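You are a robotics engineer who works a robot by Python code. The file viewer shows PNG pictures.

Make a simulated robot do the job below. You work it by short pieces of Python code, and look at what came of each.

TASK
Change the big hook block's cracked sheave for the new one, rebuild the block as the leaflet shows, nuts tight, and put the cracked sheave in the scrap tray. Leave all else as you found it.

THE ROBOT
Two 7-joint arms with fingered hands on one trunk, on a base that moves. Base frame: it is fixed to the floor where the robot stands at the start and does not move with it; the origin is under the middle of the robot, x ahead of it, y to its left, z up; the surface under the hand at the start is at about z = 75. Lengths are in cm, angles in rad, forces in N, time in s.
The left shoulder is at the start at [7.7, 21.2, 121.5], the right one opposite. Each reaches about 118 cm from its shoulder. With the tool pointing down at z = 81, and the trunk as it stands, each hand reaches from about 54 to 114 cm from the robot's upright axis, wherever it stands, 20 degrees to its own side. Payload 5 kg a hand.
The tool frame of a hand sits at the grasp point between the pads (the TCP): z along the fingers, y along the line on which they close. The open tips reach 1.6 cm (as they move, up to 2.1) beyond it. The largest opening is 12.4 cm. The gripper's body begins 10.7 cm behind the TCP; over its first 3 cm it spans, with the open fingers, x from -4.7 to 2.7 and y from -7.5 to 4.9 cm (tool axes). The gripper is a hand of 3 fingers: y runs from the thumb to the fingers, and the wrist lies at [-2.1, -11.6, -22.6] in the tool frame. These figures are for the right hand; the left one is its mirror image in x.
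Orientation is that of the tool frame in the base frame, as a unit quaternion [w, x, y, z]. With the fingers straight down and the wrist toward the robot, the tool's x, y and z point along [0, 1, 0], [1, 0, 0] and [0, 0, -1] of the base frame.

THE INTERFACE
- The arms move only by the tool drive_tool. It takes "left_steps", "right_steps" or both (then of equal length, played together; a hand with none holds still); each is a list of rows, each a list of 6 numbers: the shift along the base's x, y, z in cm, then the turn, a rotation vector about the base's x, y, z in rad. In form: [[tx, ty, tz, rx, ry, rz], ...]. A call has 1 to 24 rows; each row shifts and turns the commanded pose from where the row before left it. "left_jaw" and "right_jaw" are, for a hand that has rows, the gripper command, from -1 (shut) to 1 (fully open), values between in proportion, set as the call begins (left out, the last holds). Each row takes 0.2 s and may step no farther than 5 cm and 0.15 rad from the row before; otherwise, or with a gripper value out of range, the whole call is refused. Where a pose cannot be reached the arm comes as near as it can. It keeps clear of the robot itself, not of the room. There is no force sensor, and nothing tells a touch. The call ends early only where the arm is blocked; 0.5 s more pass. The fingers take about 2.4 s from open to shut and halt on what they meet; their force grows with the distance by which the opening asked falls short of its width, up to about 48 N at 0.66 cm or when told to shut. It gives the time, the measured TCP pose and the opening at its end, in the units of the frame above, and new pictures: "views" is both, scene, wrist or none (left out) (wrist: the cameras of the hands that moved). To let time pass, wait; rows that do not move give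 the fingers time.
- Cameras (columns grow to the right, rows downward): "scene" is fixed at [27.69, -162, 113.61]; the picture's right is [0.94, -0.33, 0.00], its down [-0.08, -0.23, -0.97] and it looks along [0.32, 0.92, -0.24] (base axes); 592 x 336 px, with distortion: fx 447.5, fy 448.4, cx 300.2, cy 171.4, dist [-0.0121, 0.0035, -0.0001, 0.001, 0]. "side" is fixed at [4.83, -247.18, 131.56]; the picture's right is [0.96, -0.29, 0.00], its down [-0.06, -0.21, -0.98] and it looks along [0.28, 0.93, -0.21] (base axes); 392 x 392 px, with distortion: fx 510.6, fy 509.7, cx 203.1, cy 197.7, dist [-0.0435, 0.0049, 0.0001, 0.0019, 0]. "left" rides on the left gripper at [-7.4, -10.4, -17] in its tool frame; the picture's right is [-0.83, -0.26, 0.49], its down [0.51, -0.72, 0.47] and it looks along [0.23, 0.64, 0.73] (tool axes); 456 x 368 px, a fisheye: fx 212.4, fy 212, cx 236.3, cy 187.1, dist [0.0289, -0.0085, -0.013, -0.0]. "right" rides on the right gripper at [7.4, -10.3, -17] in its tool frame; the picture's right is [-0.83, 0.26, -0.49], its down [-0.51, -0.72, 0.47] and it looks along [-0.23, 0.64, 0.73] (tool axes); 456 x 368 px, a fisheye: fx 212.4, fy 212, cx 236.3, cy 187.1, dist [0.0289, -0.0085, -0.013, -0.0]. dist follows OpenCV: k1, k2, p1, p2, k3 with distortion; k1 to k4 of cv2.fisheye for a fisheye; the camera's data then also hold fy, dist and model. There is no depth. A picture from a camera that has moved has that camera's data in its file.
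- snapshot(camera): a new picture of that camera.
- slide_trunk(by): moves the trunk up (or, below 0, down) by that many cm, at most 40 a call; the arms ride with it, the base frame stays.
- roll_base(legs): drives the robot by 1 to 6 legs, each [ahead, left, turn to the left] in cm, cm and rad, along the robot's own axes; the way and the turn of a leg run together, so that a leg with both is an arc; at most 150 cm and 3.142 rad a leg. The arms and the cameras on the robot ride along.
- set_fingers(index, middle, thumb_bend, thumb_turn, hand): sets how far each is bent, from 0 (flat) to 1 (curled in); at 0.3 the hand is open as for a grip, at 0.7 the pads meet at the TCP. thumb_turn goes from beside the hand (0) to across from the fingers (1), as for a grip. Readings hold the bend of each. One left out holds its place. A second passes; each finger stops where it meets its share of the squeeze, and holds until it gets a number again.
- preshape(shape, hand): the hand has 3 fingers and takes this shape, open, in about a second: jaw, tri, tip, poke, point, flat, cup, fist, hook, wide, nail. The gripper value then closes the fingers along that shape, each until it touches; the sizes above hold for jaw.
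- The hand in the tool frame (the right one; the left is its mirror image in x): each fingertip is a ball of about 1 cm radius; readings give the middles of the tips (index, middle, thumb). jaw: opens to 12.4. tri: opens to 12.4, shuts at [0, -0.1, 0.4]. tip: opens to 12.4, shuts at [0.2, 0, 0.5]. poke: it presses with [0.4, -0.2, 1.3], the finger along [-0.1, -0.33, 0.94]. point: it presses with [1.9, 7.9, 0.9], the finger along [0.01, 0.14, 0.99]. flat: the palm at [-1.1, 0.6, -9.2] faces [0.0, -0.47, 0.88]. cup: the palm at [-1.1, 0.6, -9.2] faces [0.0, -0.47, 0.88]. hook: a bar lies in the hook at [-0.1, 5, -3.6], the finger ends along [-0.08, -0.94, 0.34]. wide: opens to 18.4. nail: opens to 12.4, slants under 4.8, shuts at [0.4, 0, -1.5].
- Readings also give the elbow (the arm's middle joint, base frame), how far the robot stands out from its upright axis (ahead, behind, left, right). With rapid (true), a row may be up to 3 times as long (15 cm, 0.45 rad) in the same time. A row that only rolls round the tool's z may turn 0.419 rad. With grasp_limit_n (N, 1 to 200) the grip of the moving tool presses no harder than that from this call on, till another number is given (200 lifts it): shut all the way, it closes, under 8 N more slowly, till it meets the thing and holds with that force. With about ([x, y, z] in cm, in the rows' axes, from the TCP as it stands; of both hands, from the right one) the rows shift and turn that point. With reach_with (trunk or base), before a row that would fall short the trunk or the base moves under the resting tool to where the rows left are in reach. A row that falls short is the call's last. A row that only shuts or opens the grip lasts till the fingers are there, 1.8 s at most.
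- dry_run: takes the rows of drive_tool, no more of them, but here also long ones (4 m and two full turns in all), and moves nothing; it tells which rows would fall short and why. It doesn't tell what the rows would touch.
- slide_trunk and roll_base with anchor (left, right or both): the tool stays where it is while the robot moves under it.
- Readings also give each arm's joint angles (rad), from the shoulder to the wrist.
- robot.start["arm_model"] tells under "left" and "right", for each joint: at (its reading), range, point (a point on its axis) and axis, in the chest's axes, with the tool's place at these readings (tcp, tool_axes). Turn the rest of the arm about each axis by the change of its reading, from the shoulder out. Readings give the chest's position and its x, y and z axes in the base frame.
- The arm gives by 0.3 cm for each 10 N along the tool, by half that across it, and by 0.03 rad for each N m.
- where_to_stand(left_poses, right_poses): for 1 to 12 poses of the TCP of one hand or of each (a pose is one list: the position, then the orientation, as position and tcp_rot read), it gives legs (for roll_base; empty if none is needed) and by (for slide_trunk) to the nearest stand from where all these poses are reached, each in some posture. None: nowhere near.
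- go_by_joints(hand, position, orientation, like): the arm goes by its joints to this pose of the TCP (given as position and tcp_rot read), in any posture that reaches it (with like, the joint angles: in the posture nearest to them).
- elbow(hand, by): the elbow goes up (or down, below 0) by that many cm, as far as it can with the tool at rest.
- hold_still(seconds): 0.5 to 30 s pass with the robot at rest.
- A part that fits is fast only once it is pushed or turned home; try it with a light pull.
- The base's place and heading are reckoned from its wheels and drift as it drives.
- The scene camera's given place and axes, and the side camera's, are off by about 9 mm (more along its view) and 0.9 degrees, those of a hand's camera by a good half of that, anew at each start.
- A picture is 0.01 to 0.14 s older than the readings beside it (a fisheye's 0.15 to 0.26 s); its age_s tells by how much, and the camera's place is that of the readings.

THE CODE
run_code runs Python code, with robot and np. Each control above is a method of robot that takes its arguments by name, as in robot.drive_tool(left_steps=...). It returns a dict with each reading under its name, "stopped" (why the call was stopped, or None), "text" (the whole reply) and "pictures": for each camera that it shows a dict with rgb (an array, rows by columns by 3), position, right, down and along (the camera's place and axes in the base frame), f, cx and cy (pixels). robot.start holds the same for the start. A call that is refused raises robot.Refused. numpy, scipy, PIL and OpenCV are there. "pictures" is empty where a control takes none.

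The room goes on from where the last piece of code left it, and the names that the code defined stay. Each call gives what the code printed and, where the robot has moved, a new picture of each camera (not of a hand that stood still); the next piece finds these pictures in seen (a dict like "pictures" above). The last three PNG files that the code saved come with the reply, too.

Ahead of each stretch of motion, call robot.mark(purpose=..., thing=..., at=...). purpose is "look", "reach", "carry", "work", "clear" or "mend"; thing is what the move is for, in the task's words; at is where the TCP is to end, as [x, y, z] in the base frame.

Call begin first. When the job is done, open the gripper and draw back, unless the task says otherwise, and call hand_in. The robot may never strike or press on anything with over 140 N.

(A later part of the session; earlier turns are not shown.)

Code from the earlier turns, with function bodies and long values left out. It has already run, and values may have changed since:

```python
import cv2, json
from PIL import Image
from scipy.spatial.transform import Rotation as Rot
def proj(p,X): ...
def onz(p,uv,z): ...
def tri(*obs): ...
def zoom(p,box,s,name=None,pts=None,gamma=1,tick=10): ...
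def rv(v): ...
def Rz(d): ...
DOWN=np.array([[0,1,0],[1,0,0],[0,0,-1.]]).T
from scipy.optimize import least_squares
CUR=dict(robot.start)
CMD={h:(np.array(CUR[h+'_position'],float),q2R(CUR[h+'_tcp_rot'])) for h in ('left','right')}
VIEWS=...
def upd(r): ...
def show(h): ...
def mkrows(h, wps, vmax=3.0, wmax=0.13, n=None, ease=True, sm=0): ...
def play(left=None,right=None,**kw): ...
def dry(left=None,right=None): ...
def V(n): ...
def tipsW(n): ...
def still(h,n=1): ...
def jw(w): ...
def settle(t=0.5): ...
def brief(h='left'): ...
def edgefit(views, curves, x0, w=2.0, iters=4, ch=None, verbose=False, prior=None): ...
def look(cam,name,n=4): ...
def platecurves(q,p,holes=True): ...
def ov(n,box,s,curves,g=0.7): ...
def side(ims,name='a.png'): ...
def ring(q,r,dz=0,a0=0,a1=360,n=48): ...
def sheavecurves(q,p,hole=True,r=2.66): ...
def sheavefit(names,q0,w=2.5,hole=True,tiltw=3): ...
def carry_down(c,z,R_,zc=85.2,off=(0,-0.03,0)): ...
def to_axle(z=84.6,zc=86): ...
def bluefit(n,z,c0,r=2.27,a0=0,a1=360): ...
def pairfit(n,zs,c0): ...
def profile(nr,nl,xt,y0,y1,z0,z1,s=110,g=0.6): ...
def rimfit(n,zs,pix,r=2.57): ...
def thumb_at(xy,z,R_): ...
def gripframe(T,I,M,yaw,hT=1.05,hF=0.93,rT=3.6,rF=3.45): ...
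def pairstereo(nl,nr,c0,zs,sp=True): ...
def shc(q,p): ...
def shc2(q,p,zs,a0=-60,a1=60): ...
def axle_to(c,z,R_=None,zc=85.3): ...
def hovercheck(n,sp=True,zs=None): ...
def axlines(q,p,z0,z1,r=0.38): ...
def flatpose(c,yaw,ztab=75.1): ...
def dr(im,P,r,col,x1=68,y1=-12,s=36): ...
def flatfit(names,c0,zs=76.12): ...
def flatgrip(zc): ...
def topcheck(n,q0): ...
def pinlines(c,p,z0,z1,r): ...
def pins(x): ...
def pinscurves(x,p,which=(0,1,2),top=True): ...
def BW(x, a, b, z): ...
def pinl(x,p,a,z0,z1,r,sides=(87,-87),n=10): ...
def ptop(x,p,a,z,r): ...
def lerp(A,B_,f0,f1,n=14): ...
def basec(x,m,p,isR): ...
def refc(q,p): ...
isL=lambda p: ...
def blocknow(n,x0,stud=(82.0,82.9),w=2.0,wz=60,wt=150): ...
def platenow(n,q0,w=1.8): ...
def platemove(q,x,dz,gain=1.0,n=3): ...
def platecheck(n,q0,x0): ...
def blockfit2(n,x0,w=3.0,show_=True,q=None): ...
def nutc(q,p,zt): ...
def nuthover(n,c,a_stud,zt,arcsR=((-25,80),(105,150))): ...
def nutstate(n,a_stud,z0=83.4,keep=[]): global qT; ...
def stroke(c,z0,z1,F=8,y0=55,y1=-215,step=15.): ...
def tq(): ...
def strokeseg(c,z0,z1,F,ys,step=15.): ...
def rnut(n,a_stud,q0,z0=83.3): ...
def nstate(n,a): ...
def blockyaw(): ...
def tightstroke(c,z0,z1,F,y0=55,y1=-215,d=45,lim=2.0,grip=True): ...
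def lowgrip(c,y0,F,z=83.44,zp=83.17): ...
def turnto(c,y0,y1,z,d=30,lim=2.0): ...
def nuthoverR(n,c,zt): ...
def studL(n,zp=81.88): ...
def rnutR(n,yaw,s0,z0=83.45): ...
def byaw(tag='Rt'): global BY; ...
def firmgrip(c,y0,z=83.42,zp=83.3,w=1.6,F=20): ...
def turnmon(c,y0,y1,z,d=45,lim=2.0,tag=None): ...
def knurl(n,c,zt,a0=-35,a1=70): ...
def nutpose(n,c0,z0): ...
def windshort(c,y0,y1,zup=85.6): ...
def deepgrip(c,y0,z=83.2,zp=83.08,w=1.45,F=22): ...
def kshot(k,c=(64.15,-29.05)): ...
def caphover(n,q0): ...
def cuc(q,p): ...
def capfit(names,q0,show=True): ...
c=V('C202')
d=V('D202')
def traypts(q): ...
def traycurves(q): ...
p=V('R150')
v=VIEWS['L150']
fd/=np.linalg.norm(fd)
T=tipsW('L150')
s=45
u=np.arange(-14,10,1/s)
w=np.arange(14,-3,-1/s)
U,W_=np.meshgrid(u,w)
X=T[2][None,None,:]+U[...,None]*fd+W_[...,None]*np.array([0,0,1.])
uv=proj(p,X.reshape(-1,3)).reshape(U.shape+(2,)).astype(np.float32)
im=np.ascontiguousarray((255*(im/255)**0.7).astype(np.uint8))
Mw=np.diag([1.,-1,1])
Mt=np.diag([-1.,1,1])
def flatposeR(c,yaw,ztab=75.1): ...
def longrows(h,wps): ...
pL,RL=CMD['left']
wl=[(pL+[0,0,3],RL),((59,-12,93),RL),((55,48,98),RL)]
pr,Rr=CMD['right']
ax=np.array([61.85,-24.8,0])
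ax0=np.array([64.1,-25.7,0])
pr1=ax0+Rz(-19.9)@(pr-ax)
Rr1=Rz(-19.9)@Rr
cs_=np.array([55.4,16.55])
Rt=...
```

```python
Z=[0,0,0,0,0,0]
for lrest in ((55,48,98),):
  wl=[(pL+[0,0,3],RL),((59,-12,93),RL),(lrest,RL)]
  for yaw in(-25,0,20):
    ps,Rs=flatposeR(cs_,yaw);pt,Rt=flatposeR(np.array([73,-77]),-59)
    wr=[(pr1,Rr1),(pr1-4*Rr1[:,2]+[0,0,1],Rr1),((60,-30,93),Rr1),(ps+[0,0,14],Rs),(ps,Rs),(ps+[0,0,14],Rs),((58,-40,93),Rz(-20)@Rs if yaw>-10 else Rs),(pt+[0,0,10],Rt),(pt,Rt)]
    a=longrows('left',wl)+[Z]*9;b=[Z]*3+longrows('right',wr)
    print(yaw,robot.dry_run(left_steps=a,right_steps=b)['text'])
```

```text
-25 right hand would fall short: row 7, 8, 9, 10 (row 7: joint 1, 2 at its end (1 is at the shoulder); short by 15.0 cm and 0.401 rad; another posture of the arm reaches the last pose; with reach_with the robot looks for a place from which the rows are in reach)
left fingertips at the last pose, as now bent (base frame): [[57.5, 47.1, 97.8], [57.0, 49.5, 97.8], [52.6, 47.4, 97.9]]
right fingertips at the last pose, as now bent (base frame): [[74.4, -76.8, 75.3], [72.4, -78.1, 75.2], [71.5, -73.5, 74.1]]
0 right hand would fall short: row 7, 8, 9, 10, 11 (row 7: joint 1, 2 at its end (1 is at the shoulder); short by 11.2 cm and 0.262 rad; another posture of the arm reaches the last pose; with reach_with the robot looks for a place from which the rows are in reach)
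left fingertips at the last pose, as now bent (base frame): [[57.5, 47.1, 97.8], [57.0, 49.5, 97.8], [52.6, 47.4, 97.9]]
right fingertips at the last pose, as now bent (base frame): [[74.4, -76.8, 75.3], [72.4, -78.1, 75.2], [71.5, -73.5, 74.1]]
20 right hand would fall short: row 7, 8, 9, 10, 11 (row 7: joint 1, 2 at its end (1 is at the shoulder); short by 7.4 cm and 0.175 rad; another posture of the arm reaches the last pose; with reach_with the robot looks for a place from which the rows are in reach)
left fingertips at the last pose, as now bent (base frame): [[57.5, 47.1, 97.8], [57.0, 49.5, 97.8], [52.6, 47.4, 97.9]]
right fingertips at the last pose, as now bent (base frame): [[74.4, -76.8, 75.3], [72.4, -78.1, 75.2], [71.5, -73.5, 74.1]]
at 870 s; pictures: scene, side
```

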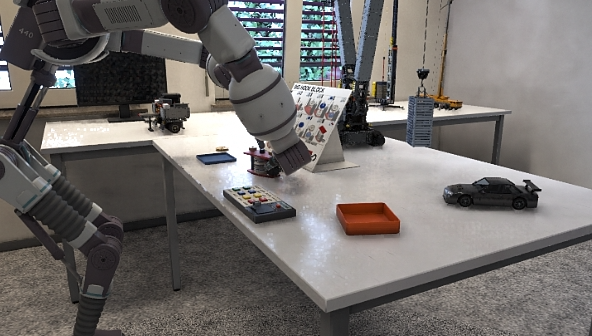

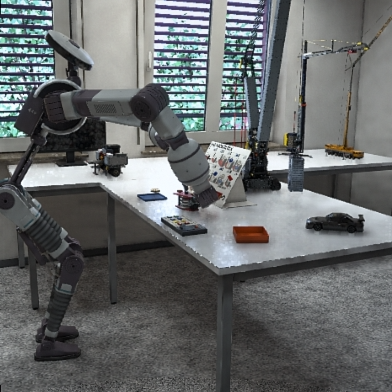

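```python
for h in('left','right'):
    m=robot.start['arm_model'][h];print(h,m if h=='right' else '')
for yaw in(35,50,65,80):
    ps,Rs=flatposeR(cs_,yaw);pt,Rt=flatposeR(np.array([73,-77]),-59)
    wr=[(pr1,Rr1),(pr1-4*Rr1[:,2]+[0,0,1],Rr1),((60,-30,93),Rr1),(ps+[0,0,10],Rs),(ps,Rs),(ps+[0,0,12],Rs),((58,-40,92),Rz(-yaw)@Rs),(pt+[0,0,10],Rt),(pt,Rt)]
    a=longrows('left',wl)+[Z]*9;b=[Z]*3+longrows('right',wr)
    print(yaw,robot.dry_run(left_steps=a,right_steps=b)['text'].split('\n')[0])
def P7(p,R_): q=Rot.from_matrix(R_).as_quat();return [float(x) for x in list(p)+[q[3],q[0],q[1],q[2]]]
pt,Rt=flatpose(np.array([73,-77]),-59)
print(robot.where_to_stand(left_poses=[P7(pt,Rt),P7(pt+[0,0,10],Rt)])['text'])
```

```text
left 
right {'at': [0.71558, 2.16194, -0.94894, 2.3178, 0.41225, -0.23475, 1.50133], 'range': [[-1.15192, 2.96706], [-0.40143, 2.56563], [-2.56563, 2.56563], [0.03491, 2.51327], [-2.86234, 2.86234], [-2.00713, 2.00713], [-3.00197, 3.00197]], 'point': [[2.0, -12.8, 0.0], [2.0, -21.17, 0.0], [-3.25, -33.09, 6.04], [-12.32, -62.52, 19.66], [1.53, -62.54, 15.1], [28.43, -55.58, 3.72], [33.46, -55.58, 1.49]], 'axis': [[0.0, -1.0, 0.0], [-0.7547, 0.0, -0.656], [-0.3656, -0.8304, 0.4206], [0.2961, 0.3246, 0.8983], [0.8959, 0.2318, -0.3791], [0.404, -0.0699, 0.9121], [0.9143, -0.0002, -0.405]], 'slides': [False, False, False, False, False, False, False], 'tcp': [49.52, -53.45, -10.35], 'tool_axes': [[0.0003, 1.0, 0.0003], [0.8737, -0.0005, 0.4865], [0.4865, 0.0001, -0.8737]]}
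35 right hand would fall short: row 7, 8, 9, 10 (row 7: joint 1, 2 at its end (1 is at the shoulder); short by 5.2 cm and 0.14 rad; another posture of the arm reaches the last pose; with reach_with the robot looks for a place from which the rows are in reach)
50 right hand would fall short: row 7, 8, 9 (row 7: joint 1, 2 at its end (1 is at the shoulder); short by 2.5 cm and 0.07 rad; another posture of the arm reaches the last pose; with reach_with the robot looks for a place from which the rows are in reach)
65 right hand would fall short: row 7, 8, 9 (row 7: joint 1, 2 at its end (1 is at the shoulder); short by 0.5 cm and 0.017 rad; another posture of the arm reaches the last pose; with reach_with the robot looks for a place from which the rows are in reach)
80 right hand would fall short: row 8, 9 (row 8: joint 1, 2 at its end (1 is at the shoulder); short by 9.0 cm and 0.0 rad; another posture of the arm reaches the last pose; with reach_with the robot looks for a place from which the rows are in reach)
legs: [[7.5, -30.0, 0.0]]
by: -10.0
at 870 s; pictures: scene, side
```

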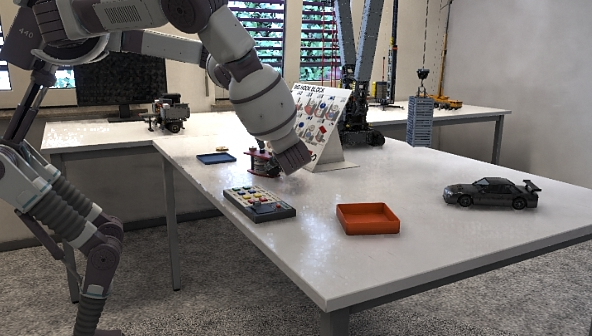

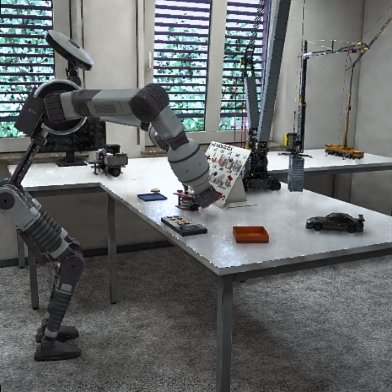

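```python
AM=robot.start['arm_model']
def FK(h,q,full=False):
    m=AM[h];Rr=np.eye(3);t=np.zeros(3);pts=[]
    for i in range(7):
        p=np.array(m['point'][i]);pts.append(Rr@p+t)
        Ri=rv(np.array(m['axis'][i])*(q[i]-m['at'][i]));t=Rr@(p-Ri@p)+t;Rr=Rr@Ri
    C=np.array(CUR['chest axes']).T;c0=np.array(CUR['chest position'])
    P=C@(Rr@np.array(m['tcp'])+t)+c0;Q=C@Rr@np.array(m['tool_axes']).T
    return (P,Q,np.array(pts)@C.T+c0) if full else (P,Q)
def IK(h,p,R_,q0,wq=0.05):
    lo,hi=np.array(AM[h]['range']).T
    def f(q):
        P,Q=FK(h,q);return np.r_[P-p,30*Rot.from_matrix(Q@R_.T).as_rotvec(),wq*(q-q0)]
    s=least_squares(f,np.clip(q0,lo+0.06,hi-0.06),bounds=(lo+0.05,hi-0.05));return s.x,np.linalg.norm(s.fun[:6])
qr=np.array(CUR['right_joint angles']);P,Q,pts=FK('right',qr,True);print(P.round(1),pts.round(1))
Mq=np.array(CUR['left_joint angles']);print('left now',Mq,AM['left']['range'],AM['left']['at'])
rng=np.random.default_rng(0);lo,hi=np.array(AM['right']['range']).T
for yaw in(-25,0,25):
    ps,Rs=flatposeR(cs_,yaw);sol=[]
    for k in range(25):
        q0=rng.uniform(lo,hi);q,e=IK('right',ps,Rs,q0,0.01)
        if e<0.1: sol.append((q,np.minimum(q-lo,hi-q).min(),FK('right',q,True)[2][3]))
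    sol.sort(key=lambda s:-s[1]);print(yaw)
    for s in sol[:8]: print('  ',s[0].round(2),round(s[1],2),s[2].round(0))
```

```text
[ 64.5 -29.3  78.6] [[  7.6 -12.8 121.6]
 [  7.6 -21.2 121.6]
 [ 16.7 -32.2 123.4]
 [ 39.5 -56.9 124.5]
 [ 48.4 -57.7 112.9]
 [ 62.8 -53.3  87. ]
 [ 64.1 -48.3  85. ]]
left now [ 1.89   0.04  -1.686  1.716  0.766 -1.688  1.895] [[-1.15192, 2.96706], [-0.40143, 2.56563], [-2.56563, 2.56563], [0.03491, 2.51327], [-2.86234, 2.86234], [-2.00713, 2.00713], [-3.00197, 3.00197]] [1.15349, 0.1597, -0.64647, 1.97362, 0.13387, -1.87571, 0.69324]
-25
   [ 0.63 -0.14 -0.99  1.89 -0.93 -1.74  1.11] 0.26 [ 15. -12.  75.]
   [ 0.65 -0.13 -1.    1.89  2.23  1.76 -2.01] 0.25 [ 16. -12.  75.]
   [ 0.54 -0.2  -0.92  1.89 -1.   -1.65  1.05] 0.21 [12. -9. 75.]
   [ 0.81 -0.03 -1.14  1.89 -0.73 -1.91  1.27] 0.1 [ 23. -16.  77.]
   [ 0.36 -0.35 -0.78  1.89 -1.17 -1.43  0.94] 0.05 [ 4. -2. 78.]
   [ 2.25 -0.35 -2.36  1.89  1.05 -1.6   2.85] 0.05 [ 51.  -2. 127.]
   [ 1.89 -0.08 -2.08  1.89 -2.47  1.96 -0.6 ] 0.05 [ 54. -14. 111.]
   [ 0.36 -0.35 -0.78  1.89  1.98  1.43 -2.21] 0.05 [ 4. -2. 78.]
0
   [ 0.66  0.06 -1.    2.06 -0.61 -1.51  0.9 ] 0.46 [ 17. -21.  75.]
   [ 0.5  -0.06 -0.86  2.06  2.44  1.38 -2.41] 0.34 [  9. -16.  74.]
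   [ 1.97  0.03 -2.18  2.06  0.39 -1.7   2.32] 0.31 [ 55. -20. 115.]
   [ 1.86  0.1  -2.08  2.06  0.3  -1.75  2.18] 0.26 [ 54. -23. 109.]
   [ 0.41 -0.14 -0.79  2.06  2.4   1.29 -2.51] 0.26 [  6. -12.  75.]
   [ 2.14 -0.11 -2.32  2.06 -2.61  1.6  -0.62] 0.25 [ 55. -14. 122.]
   [ 0.39 -0.16 -0.78  2.06  2.39  1.28 -2.53] 0.24 [  5. -11.  75.]
   [ 1.33  0.25 -1.6   2.06 -0.14 -1.79  1.59] 0.22 [ 42. -30.  89.]
25
   [ 1.54  0.41 -1.77  2.14 -0.02 -1.35  1.52] 0.37 [ 46. -37.  98.]
   [ 0.98  0.37 -1.22  2.14 -0.14 -1.3   0.95] 0.37 [ 30. -35.  82.]
   [ 0.93  0.35 -1.17  2.14 -0.15 -1.3   0.89] 0.37 [ 28. -35.  80.]
   [ 1.78  0.34 -2.01  2.14  0.04 -1.35  1.77] 0.37 [ 51. -34. 107.]
   [ 0.55  0.1  -0.79  2.14 -0.22 -1.2   0.39] 0.37 [ 12. -23.  74.]
   [ 0.51  0.06 -0.75  2.14 -0.22 -1.19  0.33] 0.37 [ 11. -22.  74.]
   [ 0.45 -0.   -0.7   2.14 -0.23 -1.17  0.23] 0.37 [  8. -19.  74.]
   [ 0.45 -0.01 -0.69  2.14 -0.23 -1.17  0.23] 0.37 [  8. -19.  74.]
at 870 s; pictures: none, as the robot has not moved
```

```python
HANDPTS=np.array([[0,9,1.5],[0,-8.3,1.5],[0,9,-8],[0,0,1.6],[7.4,-10.3,-17],[-2.1,-11.6,-22.6]])
def simpath(qa,qb,n=11,show=True):
    out=[]
    for f in np.linspace(0,1,n):
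        P,Q,pts=FK('right',qa+(qb-qa)*f,True);H=P+HANDPTS@Q.T;out.append((P,H,pts[3]))
        if show: print('%.1f'%f,P.round(0),'minz %.0f maxx %.0f'%(H[:,2].min(),H[:,0].max()),'elbow',pts[3].round(0),'toolz',Q[:,2].round(2))
    return out
for pa,Ra in (((60,-36,92),Rr1),):
    qa,e=IK('right',np.array(pa,float),Ra,qr);print('qa',qa.round(2),e)
    for yaw,q0 in((0,[1.86,0.1,-2.08,2.06,0.3,-1.75,2.18]),(15,[1.8,0.25,-2.05,2.1,0.15,-1.5,1.95])):
        ps,Rs=flatposeR(cs_,yaw);qb,e=IK('right',ps+[0,0,12],Rs,np.array(q0));print(yaw,'qb',qb.round(2),e)
        simpath(qa,qb)
```

```text
qa [-0.21  2.08 -0.16  1.88  0.91  0.76  1.76] 0.0001920344023135722
0 qb [ 1.99  0.13 -1.91  2.2   0.47 -1.83  2.11] 3.168687366535558e-05
0.0 [ 60. -36.  92.] minz 91 maxx 70 elbow [ 25. -63. 137.] toolz [-0.08  0.89 -0.45]
0.1 [ 58. -42.  87.] minz 86 maxx 67 elbow [ 17. -67. 132.] toolz [ 0.09  0.85 -0.51]
0.2 [ 57. -43.  81.] minz 78 maxx 65 elbow [ 12. -69. 125.] toolz [ 0.18  0.83 -0.53]
0.3 [ 56. -38.  75.] minz 71 maxx 64 elbow [ 10. -69. 116.] toolz [ 0.19  0.83 -0.53]
0.4 [ 57. -28.  70.] minz 66 maxx 65 elbow [ 12. -67. 107.] toolz [ 0.13  0.84 -0.53]
0.5 [ 58. -16.  69.] minz 64 maxx 65 elbow [ 18. -63. 100.] toolz [ 0.03  0.84 -0.54]
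0.6 [58. -4. 70.] minz 65 maxx 66 elbow [ 27. -57.  96.] toolz [-0.1   0.79 -0.61]
0.7 [57.  6. 74.] minz 69 maxx 66 elbow [ 36. -50.  96.] toolz [-0.18  0.67 -0.72]
0.8 [55. 13. 78.] minz 74 maxx 65 elbow [ 45. -42. 100.] toolz [-0.15  0.48 -0.86]
0.9 [54. 16. 82.] minz 80 maxx 63 elbow [ 52. -33. 107.] toolz [ 0.01  0.25 -0.97]
1.0 [54. 17. 87.] minz 83 maxx 63 elbow [ 55. -24. 116.] toolz [ 0.3   0.03 -0.95]
15 qb [ 1.96  0.27 -1.9   2.26  0.32 -1.61  1.88] 3.6822272304612724e-05
0.0 [ 60. -36.  92.] minz 91 maxx 70 elbow [ 25. -63. 137.] toolz [-0.08  0.89 -0.45]
0.1 [ 58. -42.  88.] minz 86 maxx 67 elbow [ 17. -67. 133.] toolz [ 0.07  0.85 -0.52]
0.2 [ 56. -42.  82.] minz 80 maxx 65 elbow [ 12. -69. 126.] toolz [ 0.15  0.82 -0.55]
0.3 [ 56. -38.  76.] minz 74 maxx 64 elbow [ 10. -69. 118.] toolz [ 0.15  0.82 -0.56]
0.4 [ 56. -29.  72.] minz 69 maxx 65 elbow [ 12. -67. 109.] toolz [ 0.11  0.82 -0.56]
0.5 [ 57. -18.  71.] minz 67 maxx 66 elbow [ 17. -64. 102.] toolz [ 0.02  0.81 -0.59]
0.6 [58. -6. 72.] minz 69 maxx 67 elbow [ 25. -59.  98.] toolz [-0.08  0.76 -0.64]
0.7 [57.  4. 75.] minz 72 maxx 67 elbow [ 34. -53.  97.] toolz [-0.13  0.66 -0.74]
0.8 [55. 11. 79.] minz 77 maxx 65 elbow [ 42. -46. 100.] toolz [-0.11  0.5  -0.86]
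0.9 [54. 15. 83.] minz 81 maxx 63 elbow [ 50. -39. 106.] toolz [ 0.03  0.3  -0.95]
1.0 [54. 17. 87.] minz 83 maxx 63 elbow [ 54. -30. 115.] toolz [ 0.28  0.1  -0.95]
at 870 s; pictures: none, as the robot has not moved
```

```python
print('table near corner',onz(c,(326,301),75.1).round(0),onz(d,(221,268),75.1).round(0),'edge',onz(c,(200,184),75.1).round(0))
print('car',onz(c,(447,207),75.1).round(0),onz(c,(535,209),75.1).round(0))
def tiltup(R_,deg):
    fd=R_[:,1].copy();fd[2]=0;fd/=np.linalg.norm(fd);ax_=np.cross([0,0,1.],fd);return rv(ax_*np.radians(deg))@R_
Rhome=Rz(0)@DOWN
for yaw in(10,20,42):
  for sh in(42,):
    ps,Rs=flatpose(cs_,yaw);pt,Rt=flatpose(np.array([73,-77+sh]),-59);Rt=tiltup(Rt,15)
    wl=[(pL+[0,0,3.5],RL),(ps+[0,0,10],Rs)]
    wl2=[(ps,Rs),(ps+[0,0,14],Rs),(pt+[0,0,11],Rt),(pt+[0,0,1],Rt),(pt+[0,0,14],Rt)]
    wr=[(pr1,Rr1),(pr1-4*Rr1[:,2]+[0,0,1],Rr1),((50,-50,94),Rr1)]
    a=longrows('left',wl+wl2);a=a[:2]+[Z]*3+a[2:];b=[Z]*2+longrows('right',wr)+[Z]*5
    print(yaw,sh,robot.dry_run(left_steps=a,right_steps=b)['text'])
    q,e=IK('left',ps,Rs,Mq);print(q.round(2),e,FK('left',q,True)[2][3].round(0));q,e=IK('left',pt,Rt,q);print(q.round(2),e,FK('left',q,True)[2][3].round(0))
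```

```text
table near corner [  52. -104.   75.] [  53. -104.   75.] edge [ 41. -31.  75.]
car [ 98. -73.  75.] [118. -81.  75.]
10 42 left hand would fall short: row 2, 3, 4, 5, 7, 8 (row 2: joint 4 at its end (1 is at the shoulder); short by 3.2 cm and 0.017 rad; another posture of the arm reaches the last pose; with reach_with the robot looks for a place from which the rows are in reach)
left fingertips at the last pose, as now bent (base frame): [[72.0, -36.7, 89.0], [74.1, -35.4, 88.9], [70.7, -32.0, 88.9]]
right fingertips at the last pose, as now bent (base frame): [[52.0, -48.9, 94.6], [52.2, -50.0, 92.4], [47.6, -49.9, 94.0]]
[ 1.8   0.88 -2.14  2.39 -0.06 -1.58  2.05] 0.0001955153550017801 [ 39.  56. 111.]
[ 1.8   0.02 -1.73  1.29  1.09 -0.68  0.44] 0.0007147762888044536 [ 54.  19. 108.]
20 42 left hand would fall short: row 2, 3, 4, 5, 7, 8 (row 2: joint 4 at its end (1 is at the shoulder); short by 0.7 cm and 0.0 rad; another posture of the arm reaches the last pose; with reach_with the robot looks for a place from which the rows are in reach)
left fingertips at the last pose, as now bent (base frame): [[72.0, -36.7, 89.0], [74.1, -35.4, 88.9], [70.7, -32.0, 88.9]]
right fingertips at the last pose, as now bent (base frame): [[52.0, -48.9, 94.6], [52.2, -50.0, 92.4], [47.6, -49.9, 94.0]]
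[ 1.79  0.79 -2.12  2.37  0.05 -1.76  2.18] 0.0001680517532501026 [ 41.  53. 110.]
[ 1.8   0.02 -1.73  1.29  1.09 -0.68  0.44] 0.0007159120675472946 [ 54.  19. 108.]
42 42 every row is in reach
left fingertips at the last pose, as now bent (base frame): [[72.0, -36.7, 89.0], [74.1, -35.4, 88.9], [70.7, -32.0, 88.9]]
right fingertips at the last pose, as now bent (base frame): [[52.0, -48.9, 94.6], [52.2, -50.0, 92.4], [47.6, -49.9, 94.0]]
[ 1.96  0.53 -2.24  2.27  0.53 -1.96  2.68] 0.00022743990186135316 [ 50.  43. 114.]
[ 1.94 -0.01 -1.94  1.29  1.19 -0.54  0.55] 0.0008785217105911444 [ 55.  17. 114.]
at 870 s; pictures: scene, side
```

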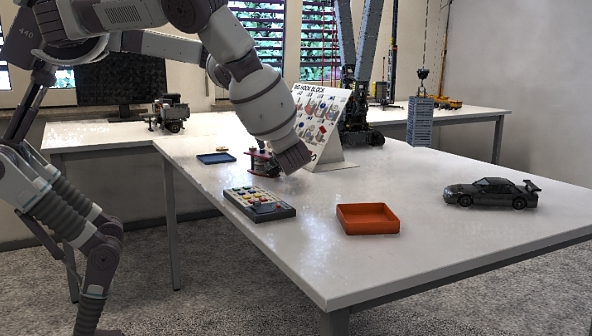

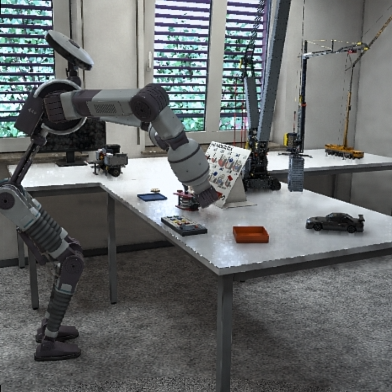

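```python
ps,Rs=flatpose(cs_,42);fd=Rs[:,1].copy();fd[2]=0;fd/=np.linalg.norm(fd);ps=ps-0.4*fd
hov=np.r_[ps[:2],84.5]
robot.mark(purpose='reach',thing='cracked sheave',at=[float(x) for x in hov])
s1=mkrows('left',[(pL+[0,0,2.2],RL)],n=3);c0=CMD['left'];CMD['left']=s1[-1]
s2=mkrows('left',[(pL+[-0.8,2.5,4.3],RL),((60,-8,89),Rz(12)@RL),(hov,Rs)],vmax=3.8,sm=1);CMD['left']=c0
dry(left=s1+s2);print(len(s1+s2))
play(left=s1+s2,grasp_limit_n=30)
upd(robot.preshape(shape='nail',hand='left'));brief()
look('right','R203');look('left','L203')
side([zoom(V('R203'),(125,180,230,255),7,gamma=0.6),zoom(V('R7'),(129,176,234,251),7,gamma=0.6)],'a.png')
```

```text
every row is in reach
left fingertips at the last pose, as now bent (base frame): [[56.7, 15.5, 85.0], [55.1, 17.3, 84.9], [52.5, 13.5, 83.7]]
16
left t 874.3 cmd [54.22 15.01 84.5 ] err [ 0.07 -0.09  0.54] rot [-0.001 -0.004 -0.   ] w 11.59 tips [[-0.09, 7.04, 0.44], [1.41, -0.5, -5.23], [-0.01, -7.17, 0.24]]
at 875 s; pictures: scene, left, side, a.png
```

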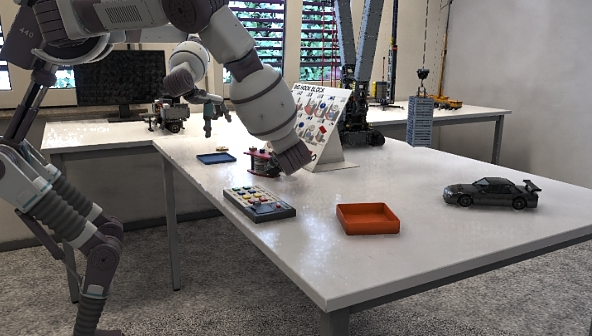

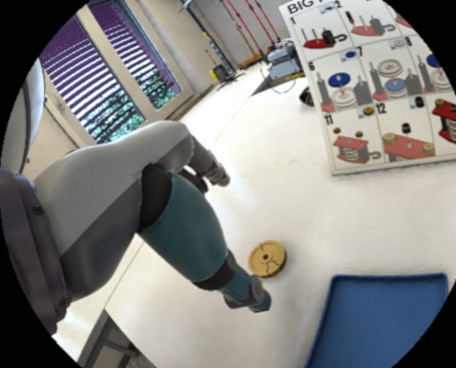

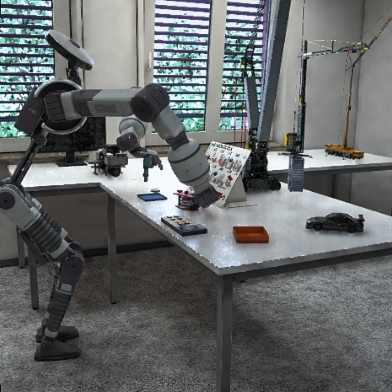

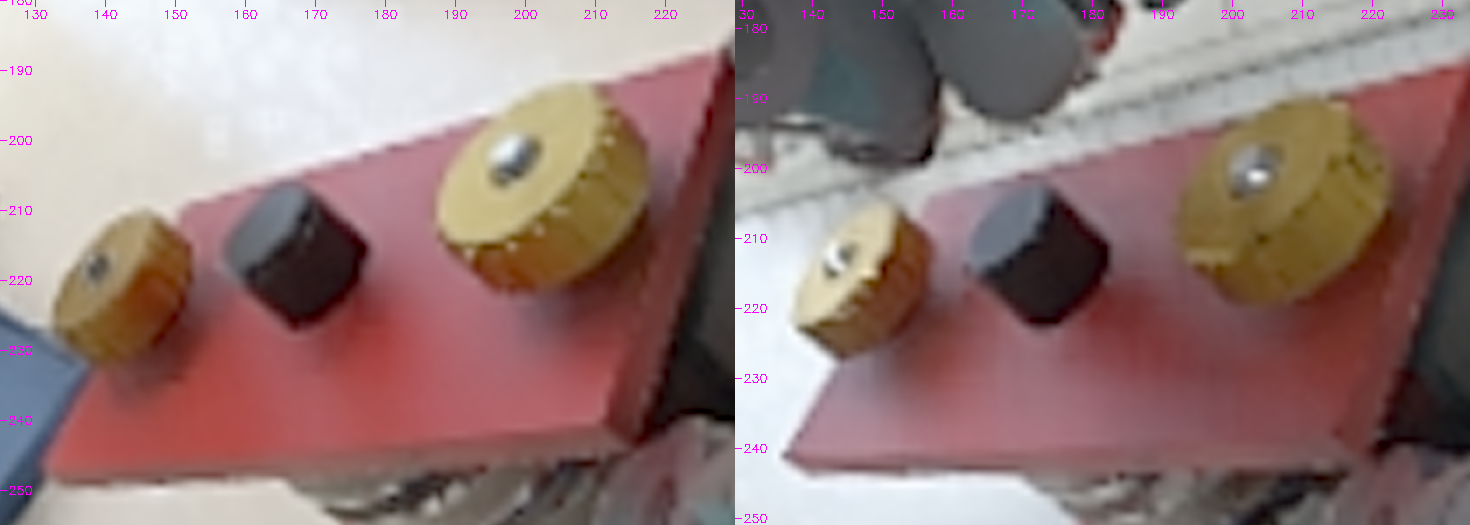

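```python
robot.mark(purpose='mend',thing='hook block',at=[float(x) for x in pr1])
pr,Rr=CMD['right']
seq=mkrows('right',[(pr1,Rr1)],n=9)
play(left=still('left',9),right=seq,left_jaw=jw(1.0),grasp_limit_n=30);brief('left');brief('right')
look('right','R204')
qp=edgefit([V('R204')],lambda q,p:platecurves(np.r_[q[0],q[1],81.9,q[2],0,0],p,False),[64.1,-25.7,np.radians(8.4)],w=3,iters=7,verbose=True);print(qp[:2].round(2),np.degrees(qp[2]).round(1))
side([zoom(V('R204'),(110,150,300,300),3.8,gamma=0.7),zoom(V('R7'),(110,150,300,300),3.8,gamma=0.7)],'a.png')
```

```text
left t 876.9 cmd [54.22 15.01 84.5 ] err [ 0.06 -0.07  0.55] rot [-0.001 -0.004 -0.   ] w 1.85 tips [[-0.5, 1.73, -1.4], [1.31, -0.4, -5.73], [-0.33, -1.94, -1.59]]
right t 876.9 cmd [ 65.04 -30.77  78.65] err [-0.13  0.12 -0.02] rot [-0.002  0.001  0.005] w 2.05 tips [[0.75, 1.88, 0.44], [-1.65, 2.0, 0.53], [0.06, -2.52, 0.36]]
med res 0.19 n 76
[ 63.81 -25.65] 8.5
at 877 s; pictures: scene, right, left, side, a.png
```

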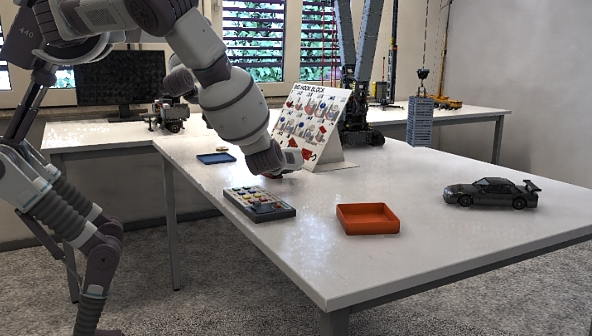

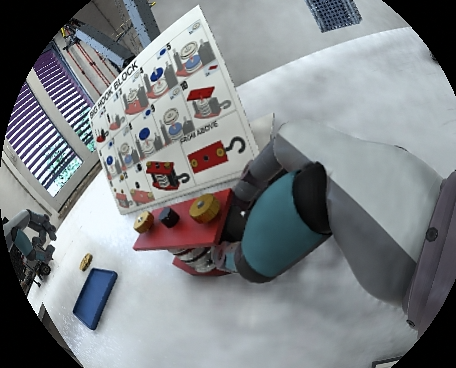

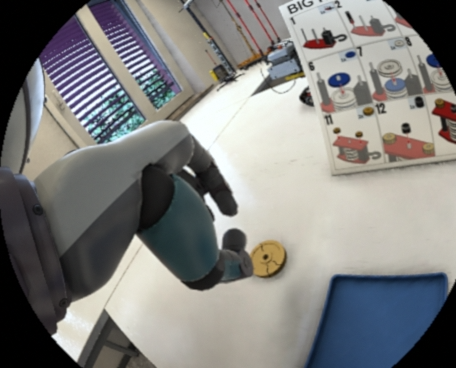

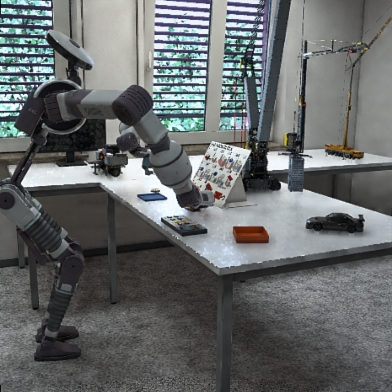

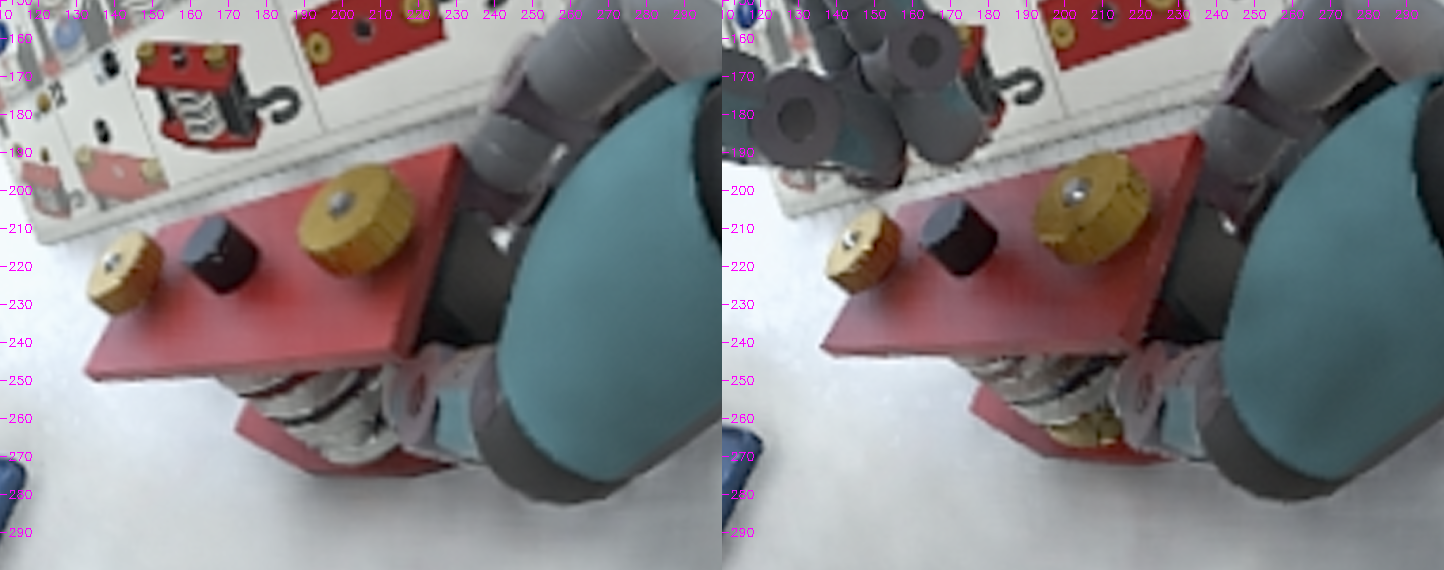

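```python
home=np.array([50.,-50,94])
robot.mark(purpose='clear',thing='hook block',at=[50,-50,94])
play(right=still('right',5),right_jaw=jw(7.5),grasp_limit_n=30);brief('right')
if CUR['right_grip_width']>5.5:
    a=pr1-4.5*Rr1[:,2]+[0,0,0.8]
    seq=mkrows('right',[(pr1-2*Rr1[:,2]+[0,0,0.2],Rr1),(a,Rr1),(a+[-1.5,-3,4],Rr1),(home,Rr1)],vmax=2.4,sm=1)
    play(right=seq);brief('right');brief('left')
    look('right','R205');look('scene','C205')
    zoom(V('C205'),(200,120,340,200),9,name='a.png',gamma=0.8)
```

```text
right t 879.7 cmd [ 65.04 -30.77  78.65] err [-0.03  0.    0.11] rot [-0.004  0.001  0.003] w 7.45 tips [[0.9, 4.7, 0.52], [-1.62, 4.67, 0.51], [0.07, -4.8, 0.35]]
right t 882.9 cmd [ 50. -50.  94.] err [-0.03  0.01  0.06] rot [-0.004  0.002  0.002] w 7.46 tips [[0.9, 4.7, 0.52], [-1.62, 4.67, 0.51], [0.07, -4.8, 0.35]]
left t 882.9 cmd [54.22 15.01 84.5 ] err [ 0.02 -0.15  0.62] rot [-0.001 -0.004 -0.   ] w 1.01 tips [[-0.48, 1.49, -1.45], [1.31, -0.4, -5.73], [-0.32, -1.55, -1.68]]
at 883 s; pictures: scene, right, left, side, a.png
```

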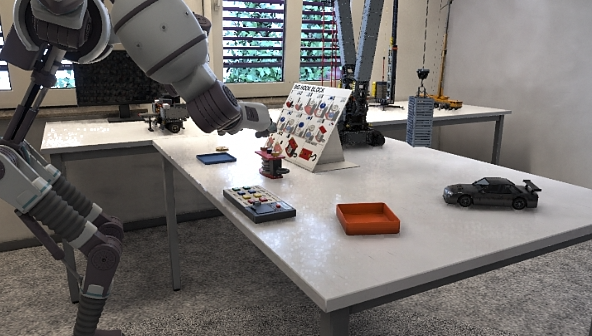

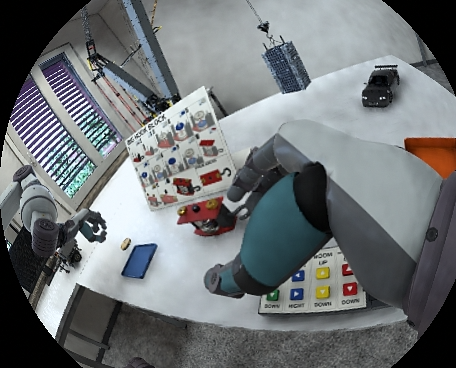

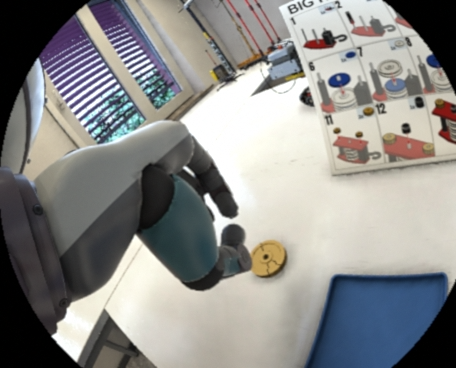

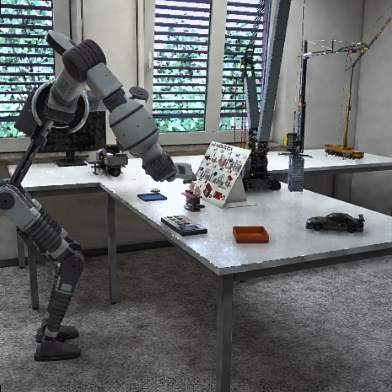

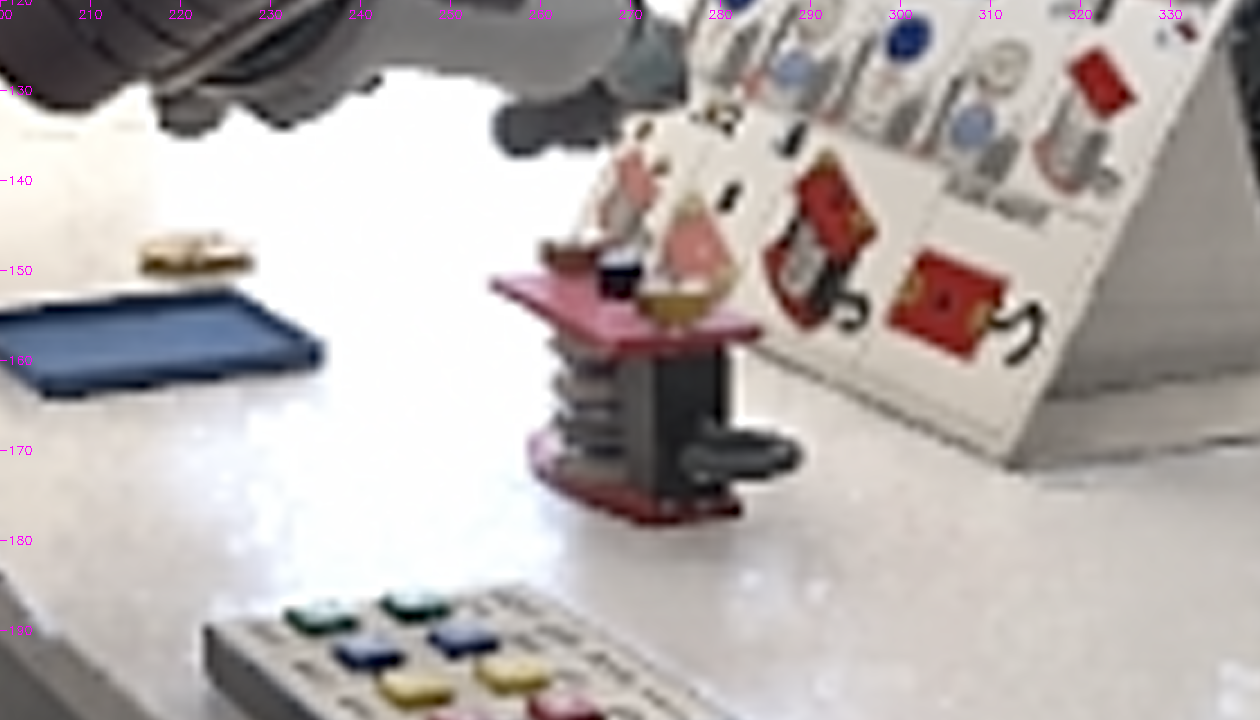

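```python
robot.mark(purpose='reach',thing='cracked sheave',at=[float(ps[0]),float(ps[1]),75.4])
upd(robot.set_fingers(index=0.37,middle=0.38,hand='left'));brief()
look('left','L206')
for n in('L203','L206'): print(n,flatfit([n],cs_))
for n in('L126','L128','L129','L130','L131','L132','L148','L149'):
    if n in VIEWS: print(n,VIEWS[n]['tp'].round(2),VIEWS[n]['tips'])
```

```text
left t 884.2 cmd [54.22 15.01 84.5 ] err [ 0.04 -0.16  0.61] rot [-0.001 -0.004 -0.   ] w 3.88 tips [[-0.96, 3.6, -0.11], [1.36, 1.5, -2.55], [-0.32, -1.55, -1.68]]
med res 0.24 n 20
L203 [55.46771658 16.70453556]
med res 0.26 n 20
L206 [55.4338412  16.73087408]
L126 [50.29 18.35 75.18] [[-0.74, 4.96, 0.55], [1.62, 4.97, 0.47], [-0.31, -1.59, -1.77]]
L128 [50.27 18.38 75.85] [[-0.9, 6.1, 0.47], [1.61, 5.78, 0.39], [-0.3, -1.65, -1.59]]
L129 [50.27 18.38 75.85] [[-0.9, 6.1, 0.47], [1.61, 5.78, 0.39], [-0.3, -1.65, -1.59]]
L130 [49.9  18.18 75.34] [[-0.89, 4.88, 0.67], [1.59, 4.78, 0.5], [-0.14, -1.66, -1.52]]
L131 [49.95 18.1  75.06] [[-0.96, 4.9, 0.52], [1.6, 4.89, 0.43], [-0.14, -1.66, -1.52]]
L132 [50.08 18.15 76.74] [[-0.95, 4.73, 0.62], [1.54, 4.83, 0.39], [-0.19, -1.73, -1.67]]
L148 [ 51.61 -27.1   76.98] [[-0.79, 6.12, 0.52], [1.52, 5.89, 0.43], [-0.29, -1.61, -1.56]]
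L149 [ 51.59 -27.07  77.  ] [[-0.86, 4.71, 0.68], [1.61, 4.73, 0.48], [-0.27, -1.72, -1.64]]
at 884 s; pictures: scene, left, side
```

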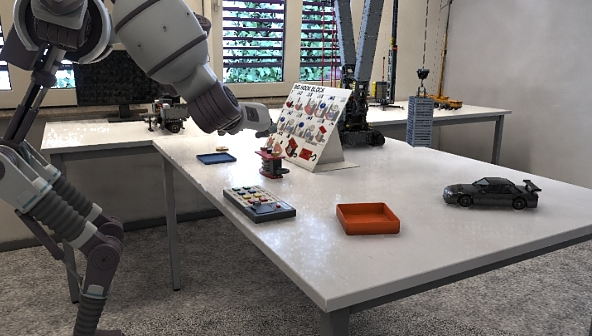

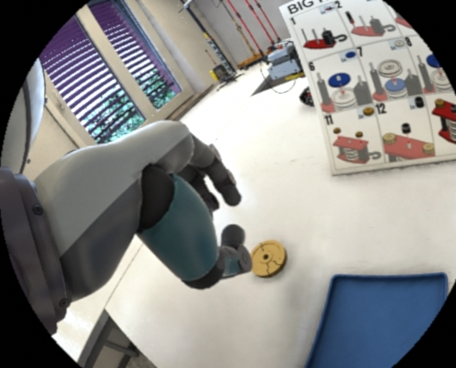

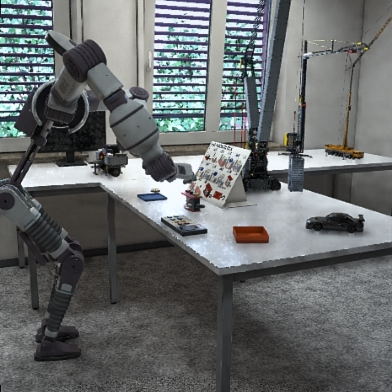

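```python
cs_=np.array([55.45,16.70]);ps,Rs=flatpose(cs_,42);ps=ps-0.4*fd
play(left=mkrows('left',[(np.r_[ps[:2]+[0,0.1],77.0],Rs)],n=12));brief()
settle(1.0);brief()
look('left','L207');cf=flatfit(['L207'],cs_);print(cf);T=tipsW('L207');print(T.round(2),np.linalg.norm(T[:,:2]-cf,axis=1).round(2))
l=V('L207');side([ov('L207',(180,150,300,270),7,[ring(np.r_[cf,76.12,0,0],2.62,0)],0.7)],'a.png')
```

```text
left t 886.9 cmd [54.27 15.26 77.  ] err [-0.08 -0.12  0.32] rot [-0.    -0.002 -0.   ] w 6.46 tips [[-0.88, 5.99, 0.47], [1.53, 5.87, 0.51], [-0.32, -1.55, -1.68]]
left t 887.9 cmd [54.27 15.26 77.  ] err [-0.09 -0.12  0.34] rot [-0.002 -0.001 -0.   ] w 6.46 tips [[-0.88, 5.99, 0.47], [1.53, 5.87, 0.51], [-0.32, -1.55, -1.68]]
med res 0.27 n 10
[55.67600519 16.62977146]
[[59.09 18.46 78.67]
 [57.41 20.18 78.53]
 [52.87 13.65 78.46]] [3.87 3.96 4.09]
at 888 s; pictures: scene, left, side, a.png
```

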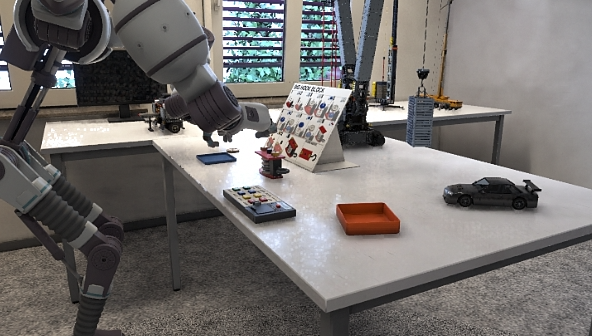

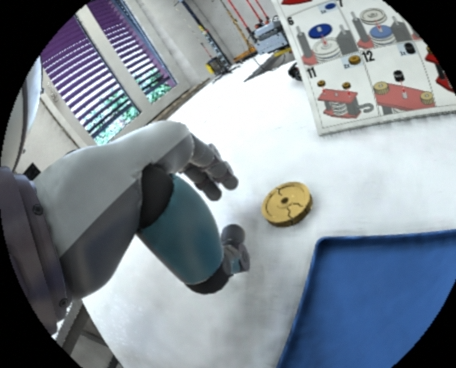

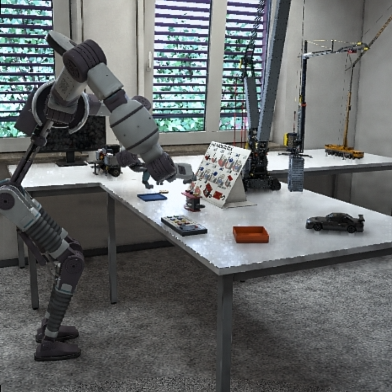

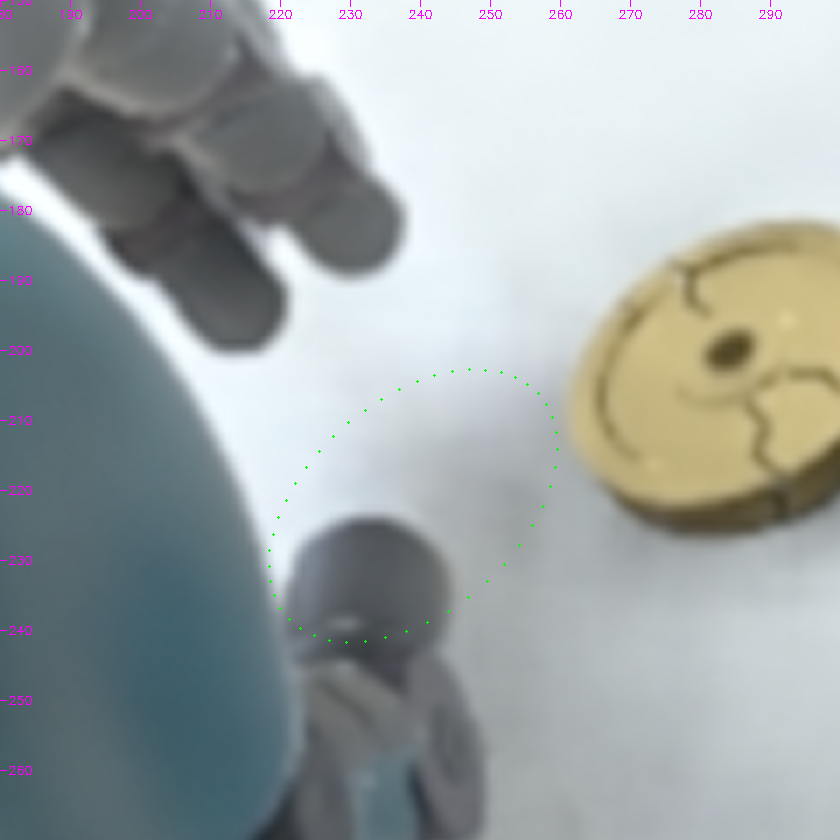

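```python
c1=onz(V('L207'),(284.3,199.8),76.3);c2=onz(V('L206'),(267,257),76.3);print(c1,c2, tri((V('L207'),(284.3,199.8)),(V('L206'),(267,257))))
cf=flatfit(['L207'],c1[:2]);cf2=flatfit(['L206'],c1[:2]);print(cf,cf2)
side([ov('L207',(250,165,325,240),9,[ring(np.r_[cf,76.12,0,0],2.62,0)],0.7),ov('L206',(230,220,305,295),9,[ring(np.r_[cf,76.12,0,0],2.62,0)],0.7)],'a.png')
for u in [(320,238),(455,231),(279,367)]: print(onz(V('L207'),u,76.1).round(1))
```

```text
[58.8845465  12.08461053 76.3       ] [55.38105705 16.28982122 76.3       ] (array([52.04,  6.9 , 85.7 ]), [[-44.3, -12.5], [27.7, 8.3]])
med res 0.25 n 20
numpy/_core/fromnumeric.py:3860: RuntimeWarning: Mean of empty slice.
  return _methods._mean(a, axis=axis, dtype=dtype,
numpy/_core/_methods.py:144: RuntimeWarning: invalid value encountered in scalar divide
  ret = ret.dtype.type(ret / rcount)
med res nan n 0
[58.99478661 12.22877999] [58.8845465  12.08461053]
[55.3  7.  76.1]
[56.9 -3.8 76.1]
[45.2  5.6 76.1]
at 888 s; pictures: a.png
```

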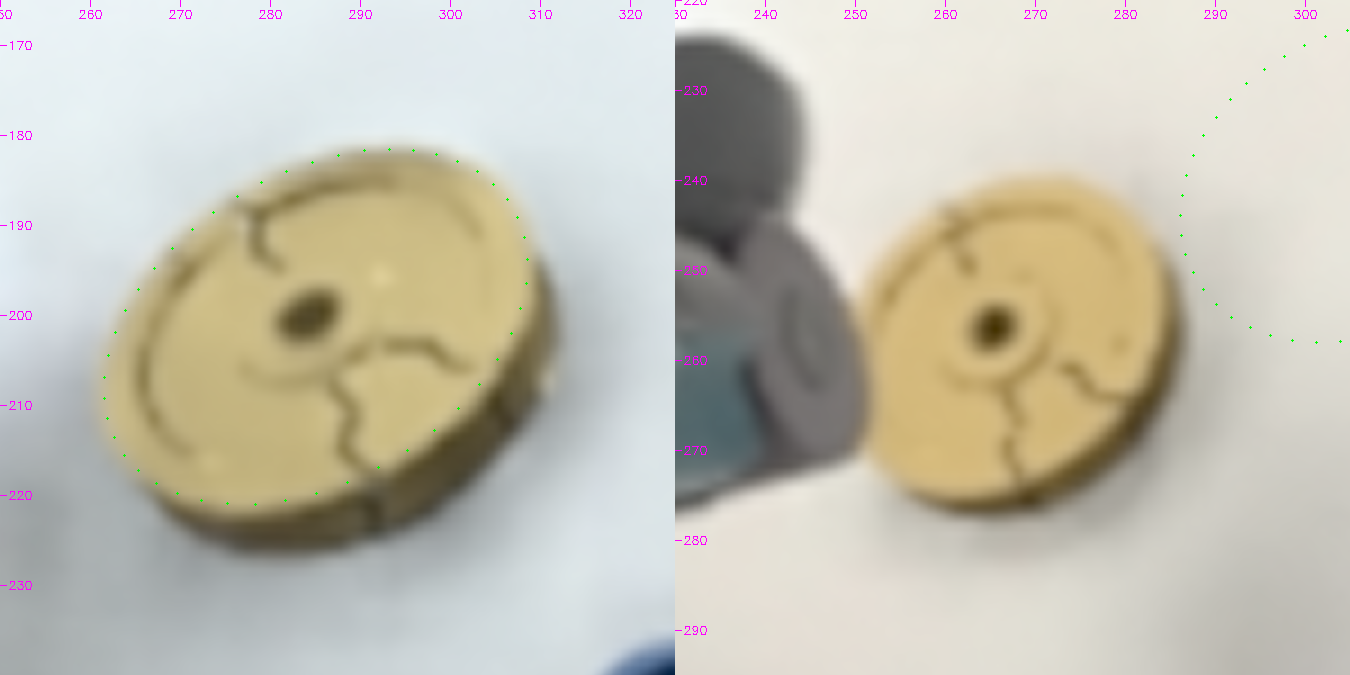

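```python
print(CUR['text']);show('left');print(CUR['chest position'],CUR['robot x, y, heading'])
look('scene','C207');look('right','R207');look('side','D207')
side([zoom(V('C205'),(185,100,300,185),6,gamma=0.9),zoom(V('C207'),(185,100,300,185),6,gamma=0.9)],'a.png')
side([zoom(V('R205'),(50,180,190,300),5,gamma=0.9),zoom(V('R207'),(50,180,190,300),5,gamma=0.9)],'b.png')
```

```text
taken
left t 887.9 pos [54.18 15.14 77.34] err [-0.09 -0.12  0.34] rot err [-0.002 -0.001 -0.   ] w 6.46 tips [[-0.88, 5.99, 0.47], [1.53, 5.87, 0.51], [-0.32, -1.55, -1.68]] bend [0.37, 0.38, 1.0, 1.0] elbow [50.6, 41.31, 117.89] q [2.051, 0.499, -2.279, 2.314, 0.609, -1.948, 2.735]
[5.93, 0.08, 122.27] [0.13, 0.43, -0.001]
at 888 s; pictures: a.png, b.png
```

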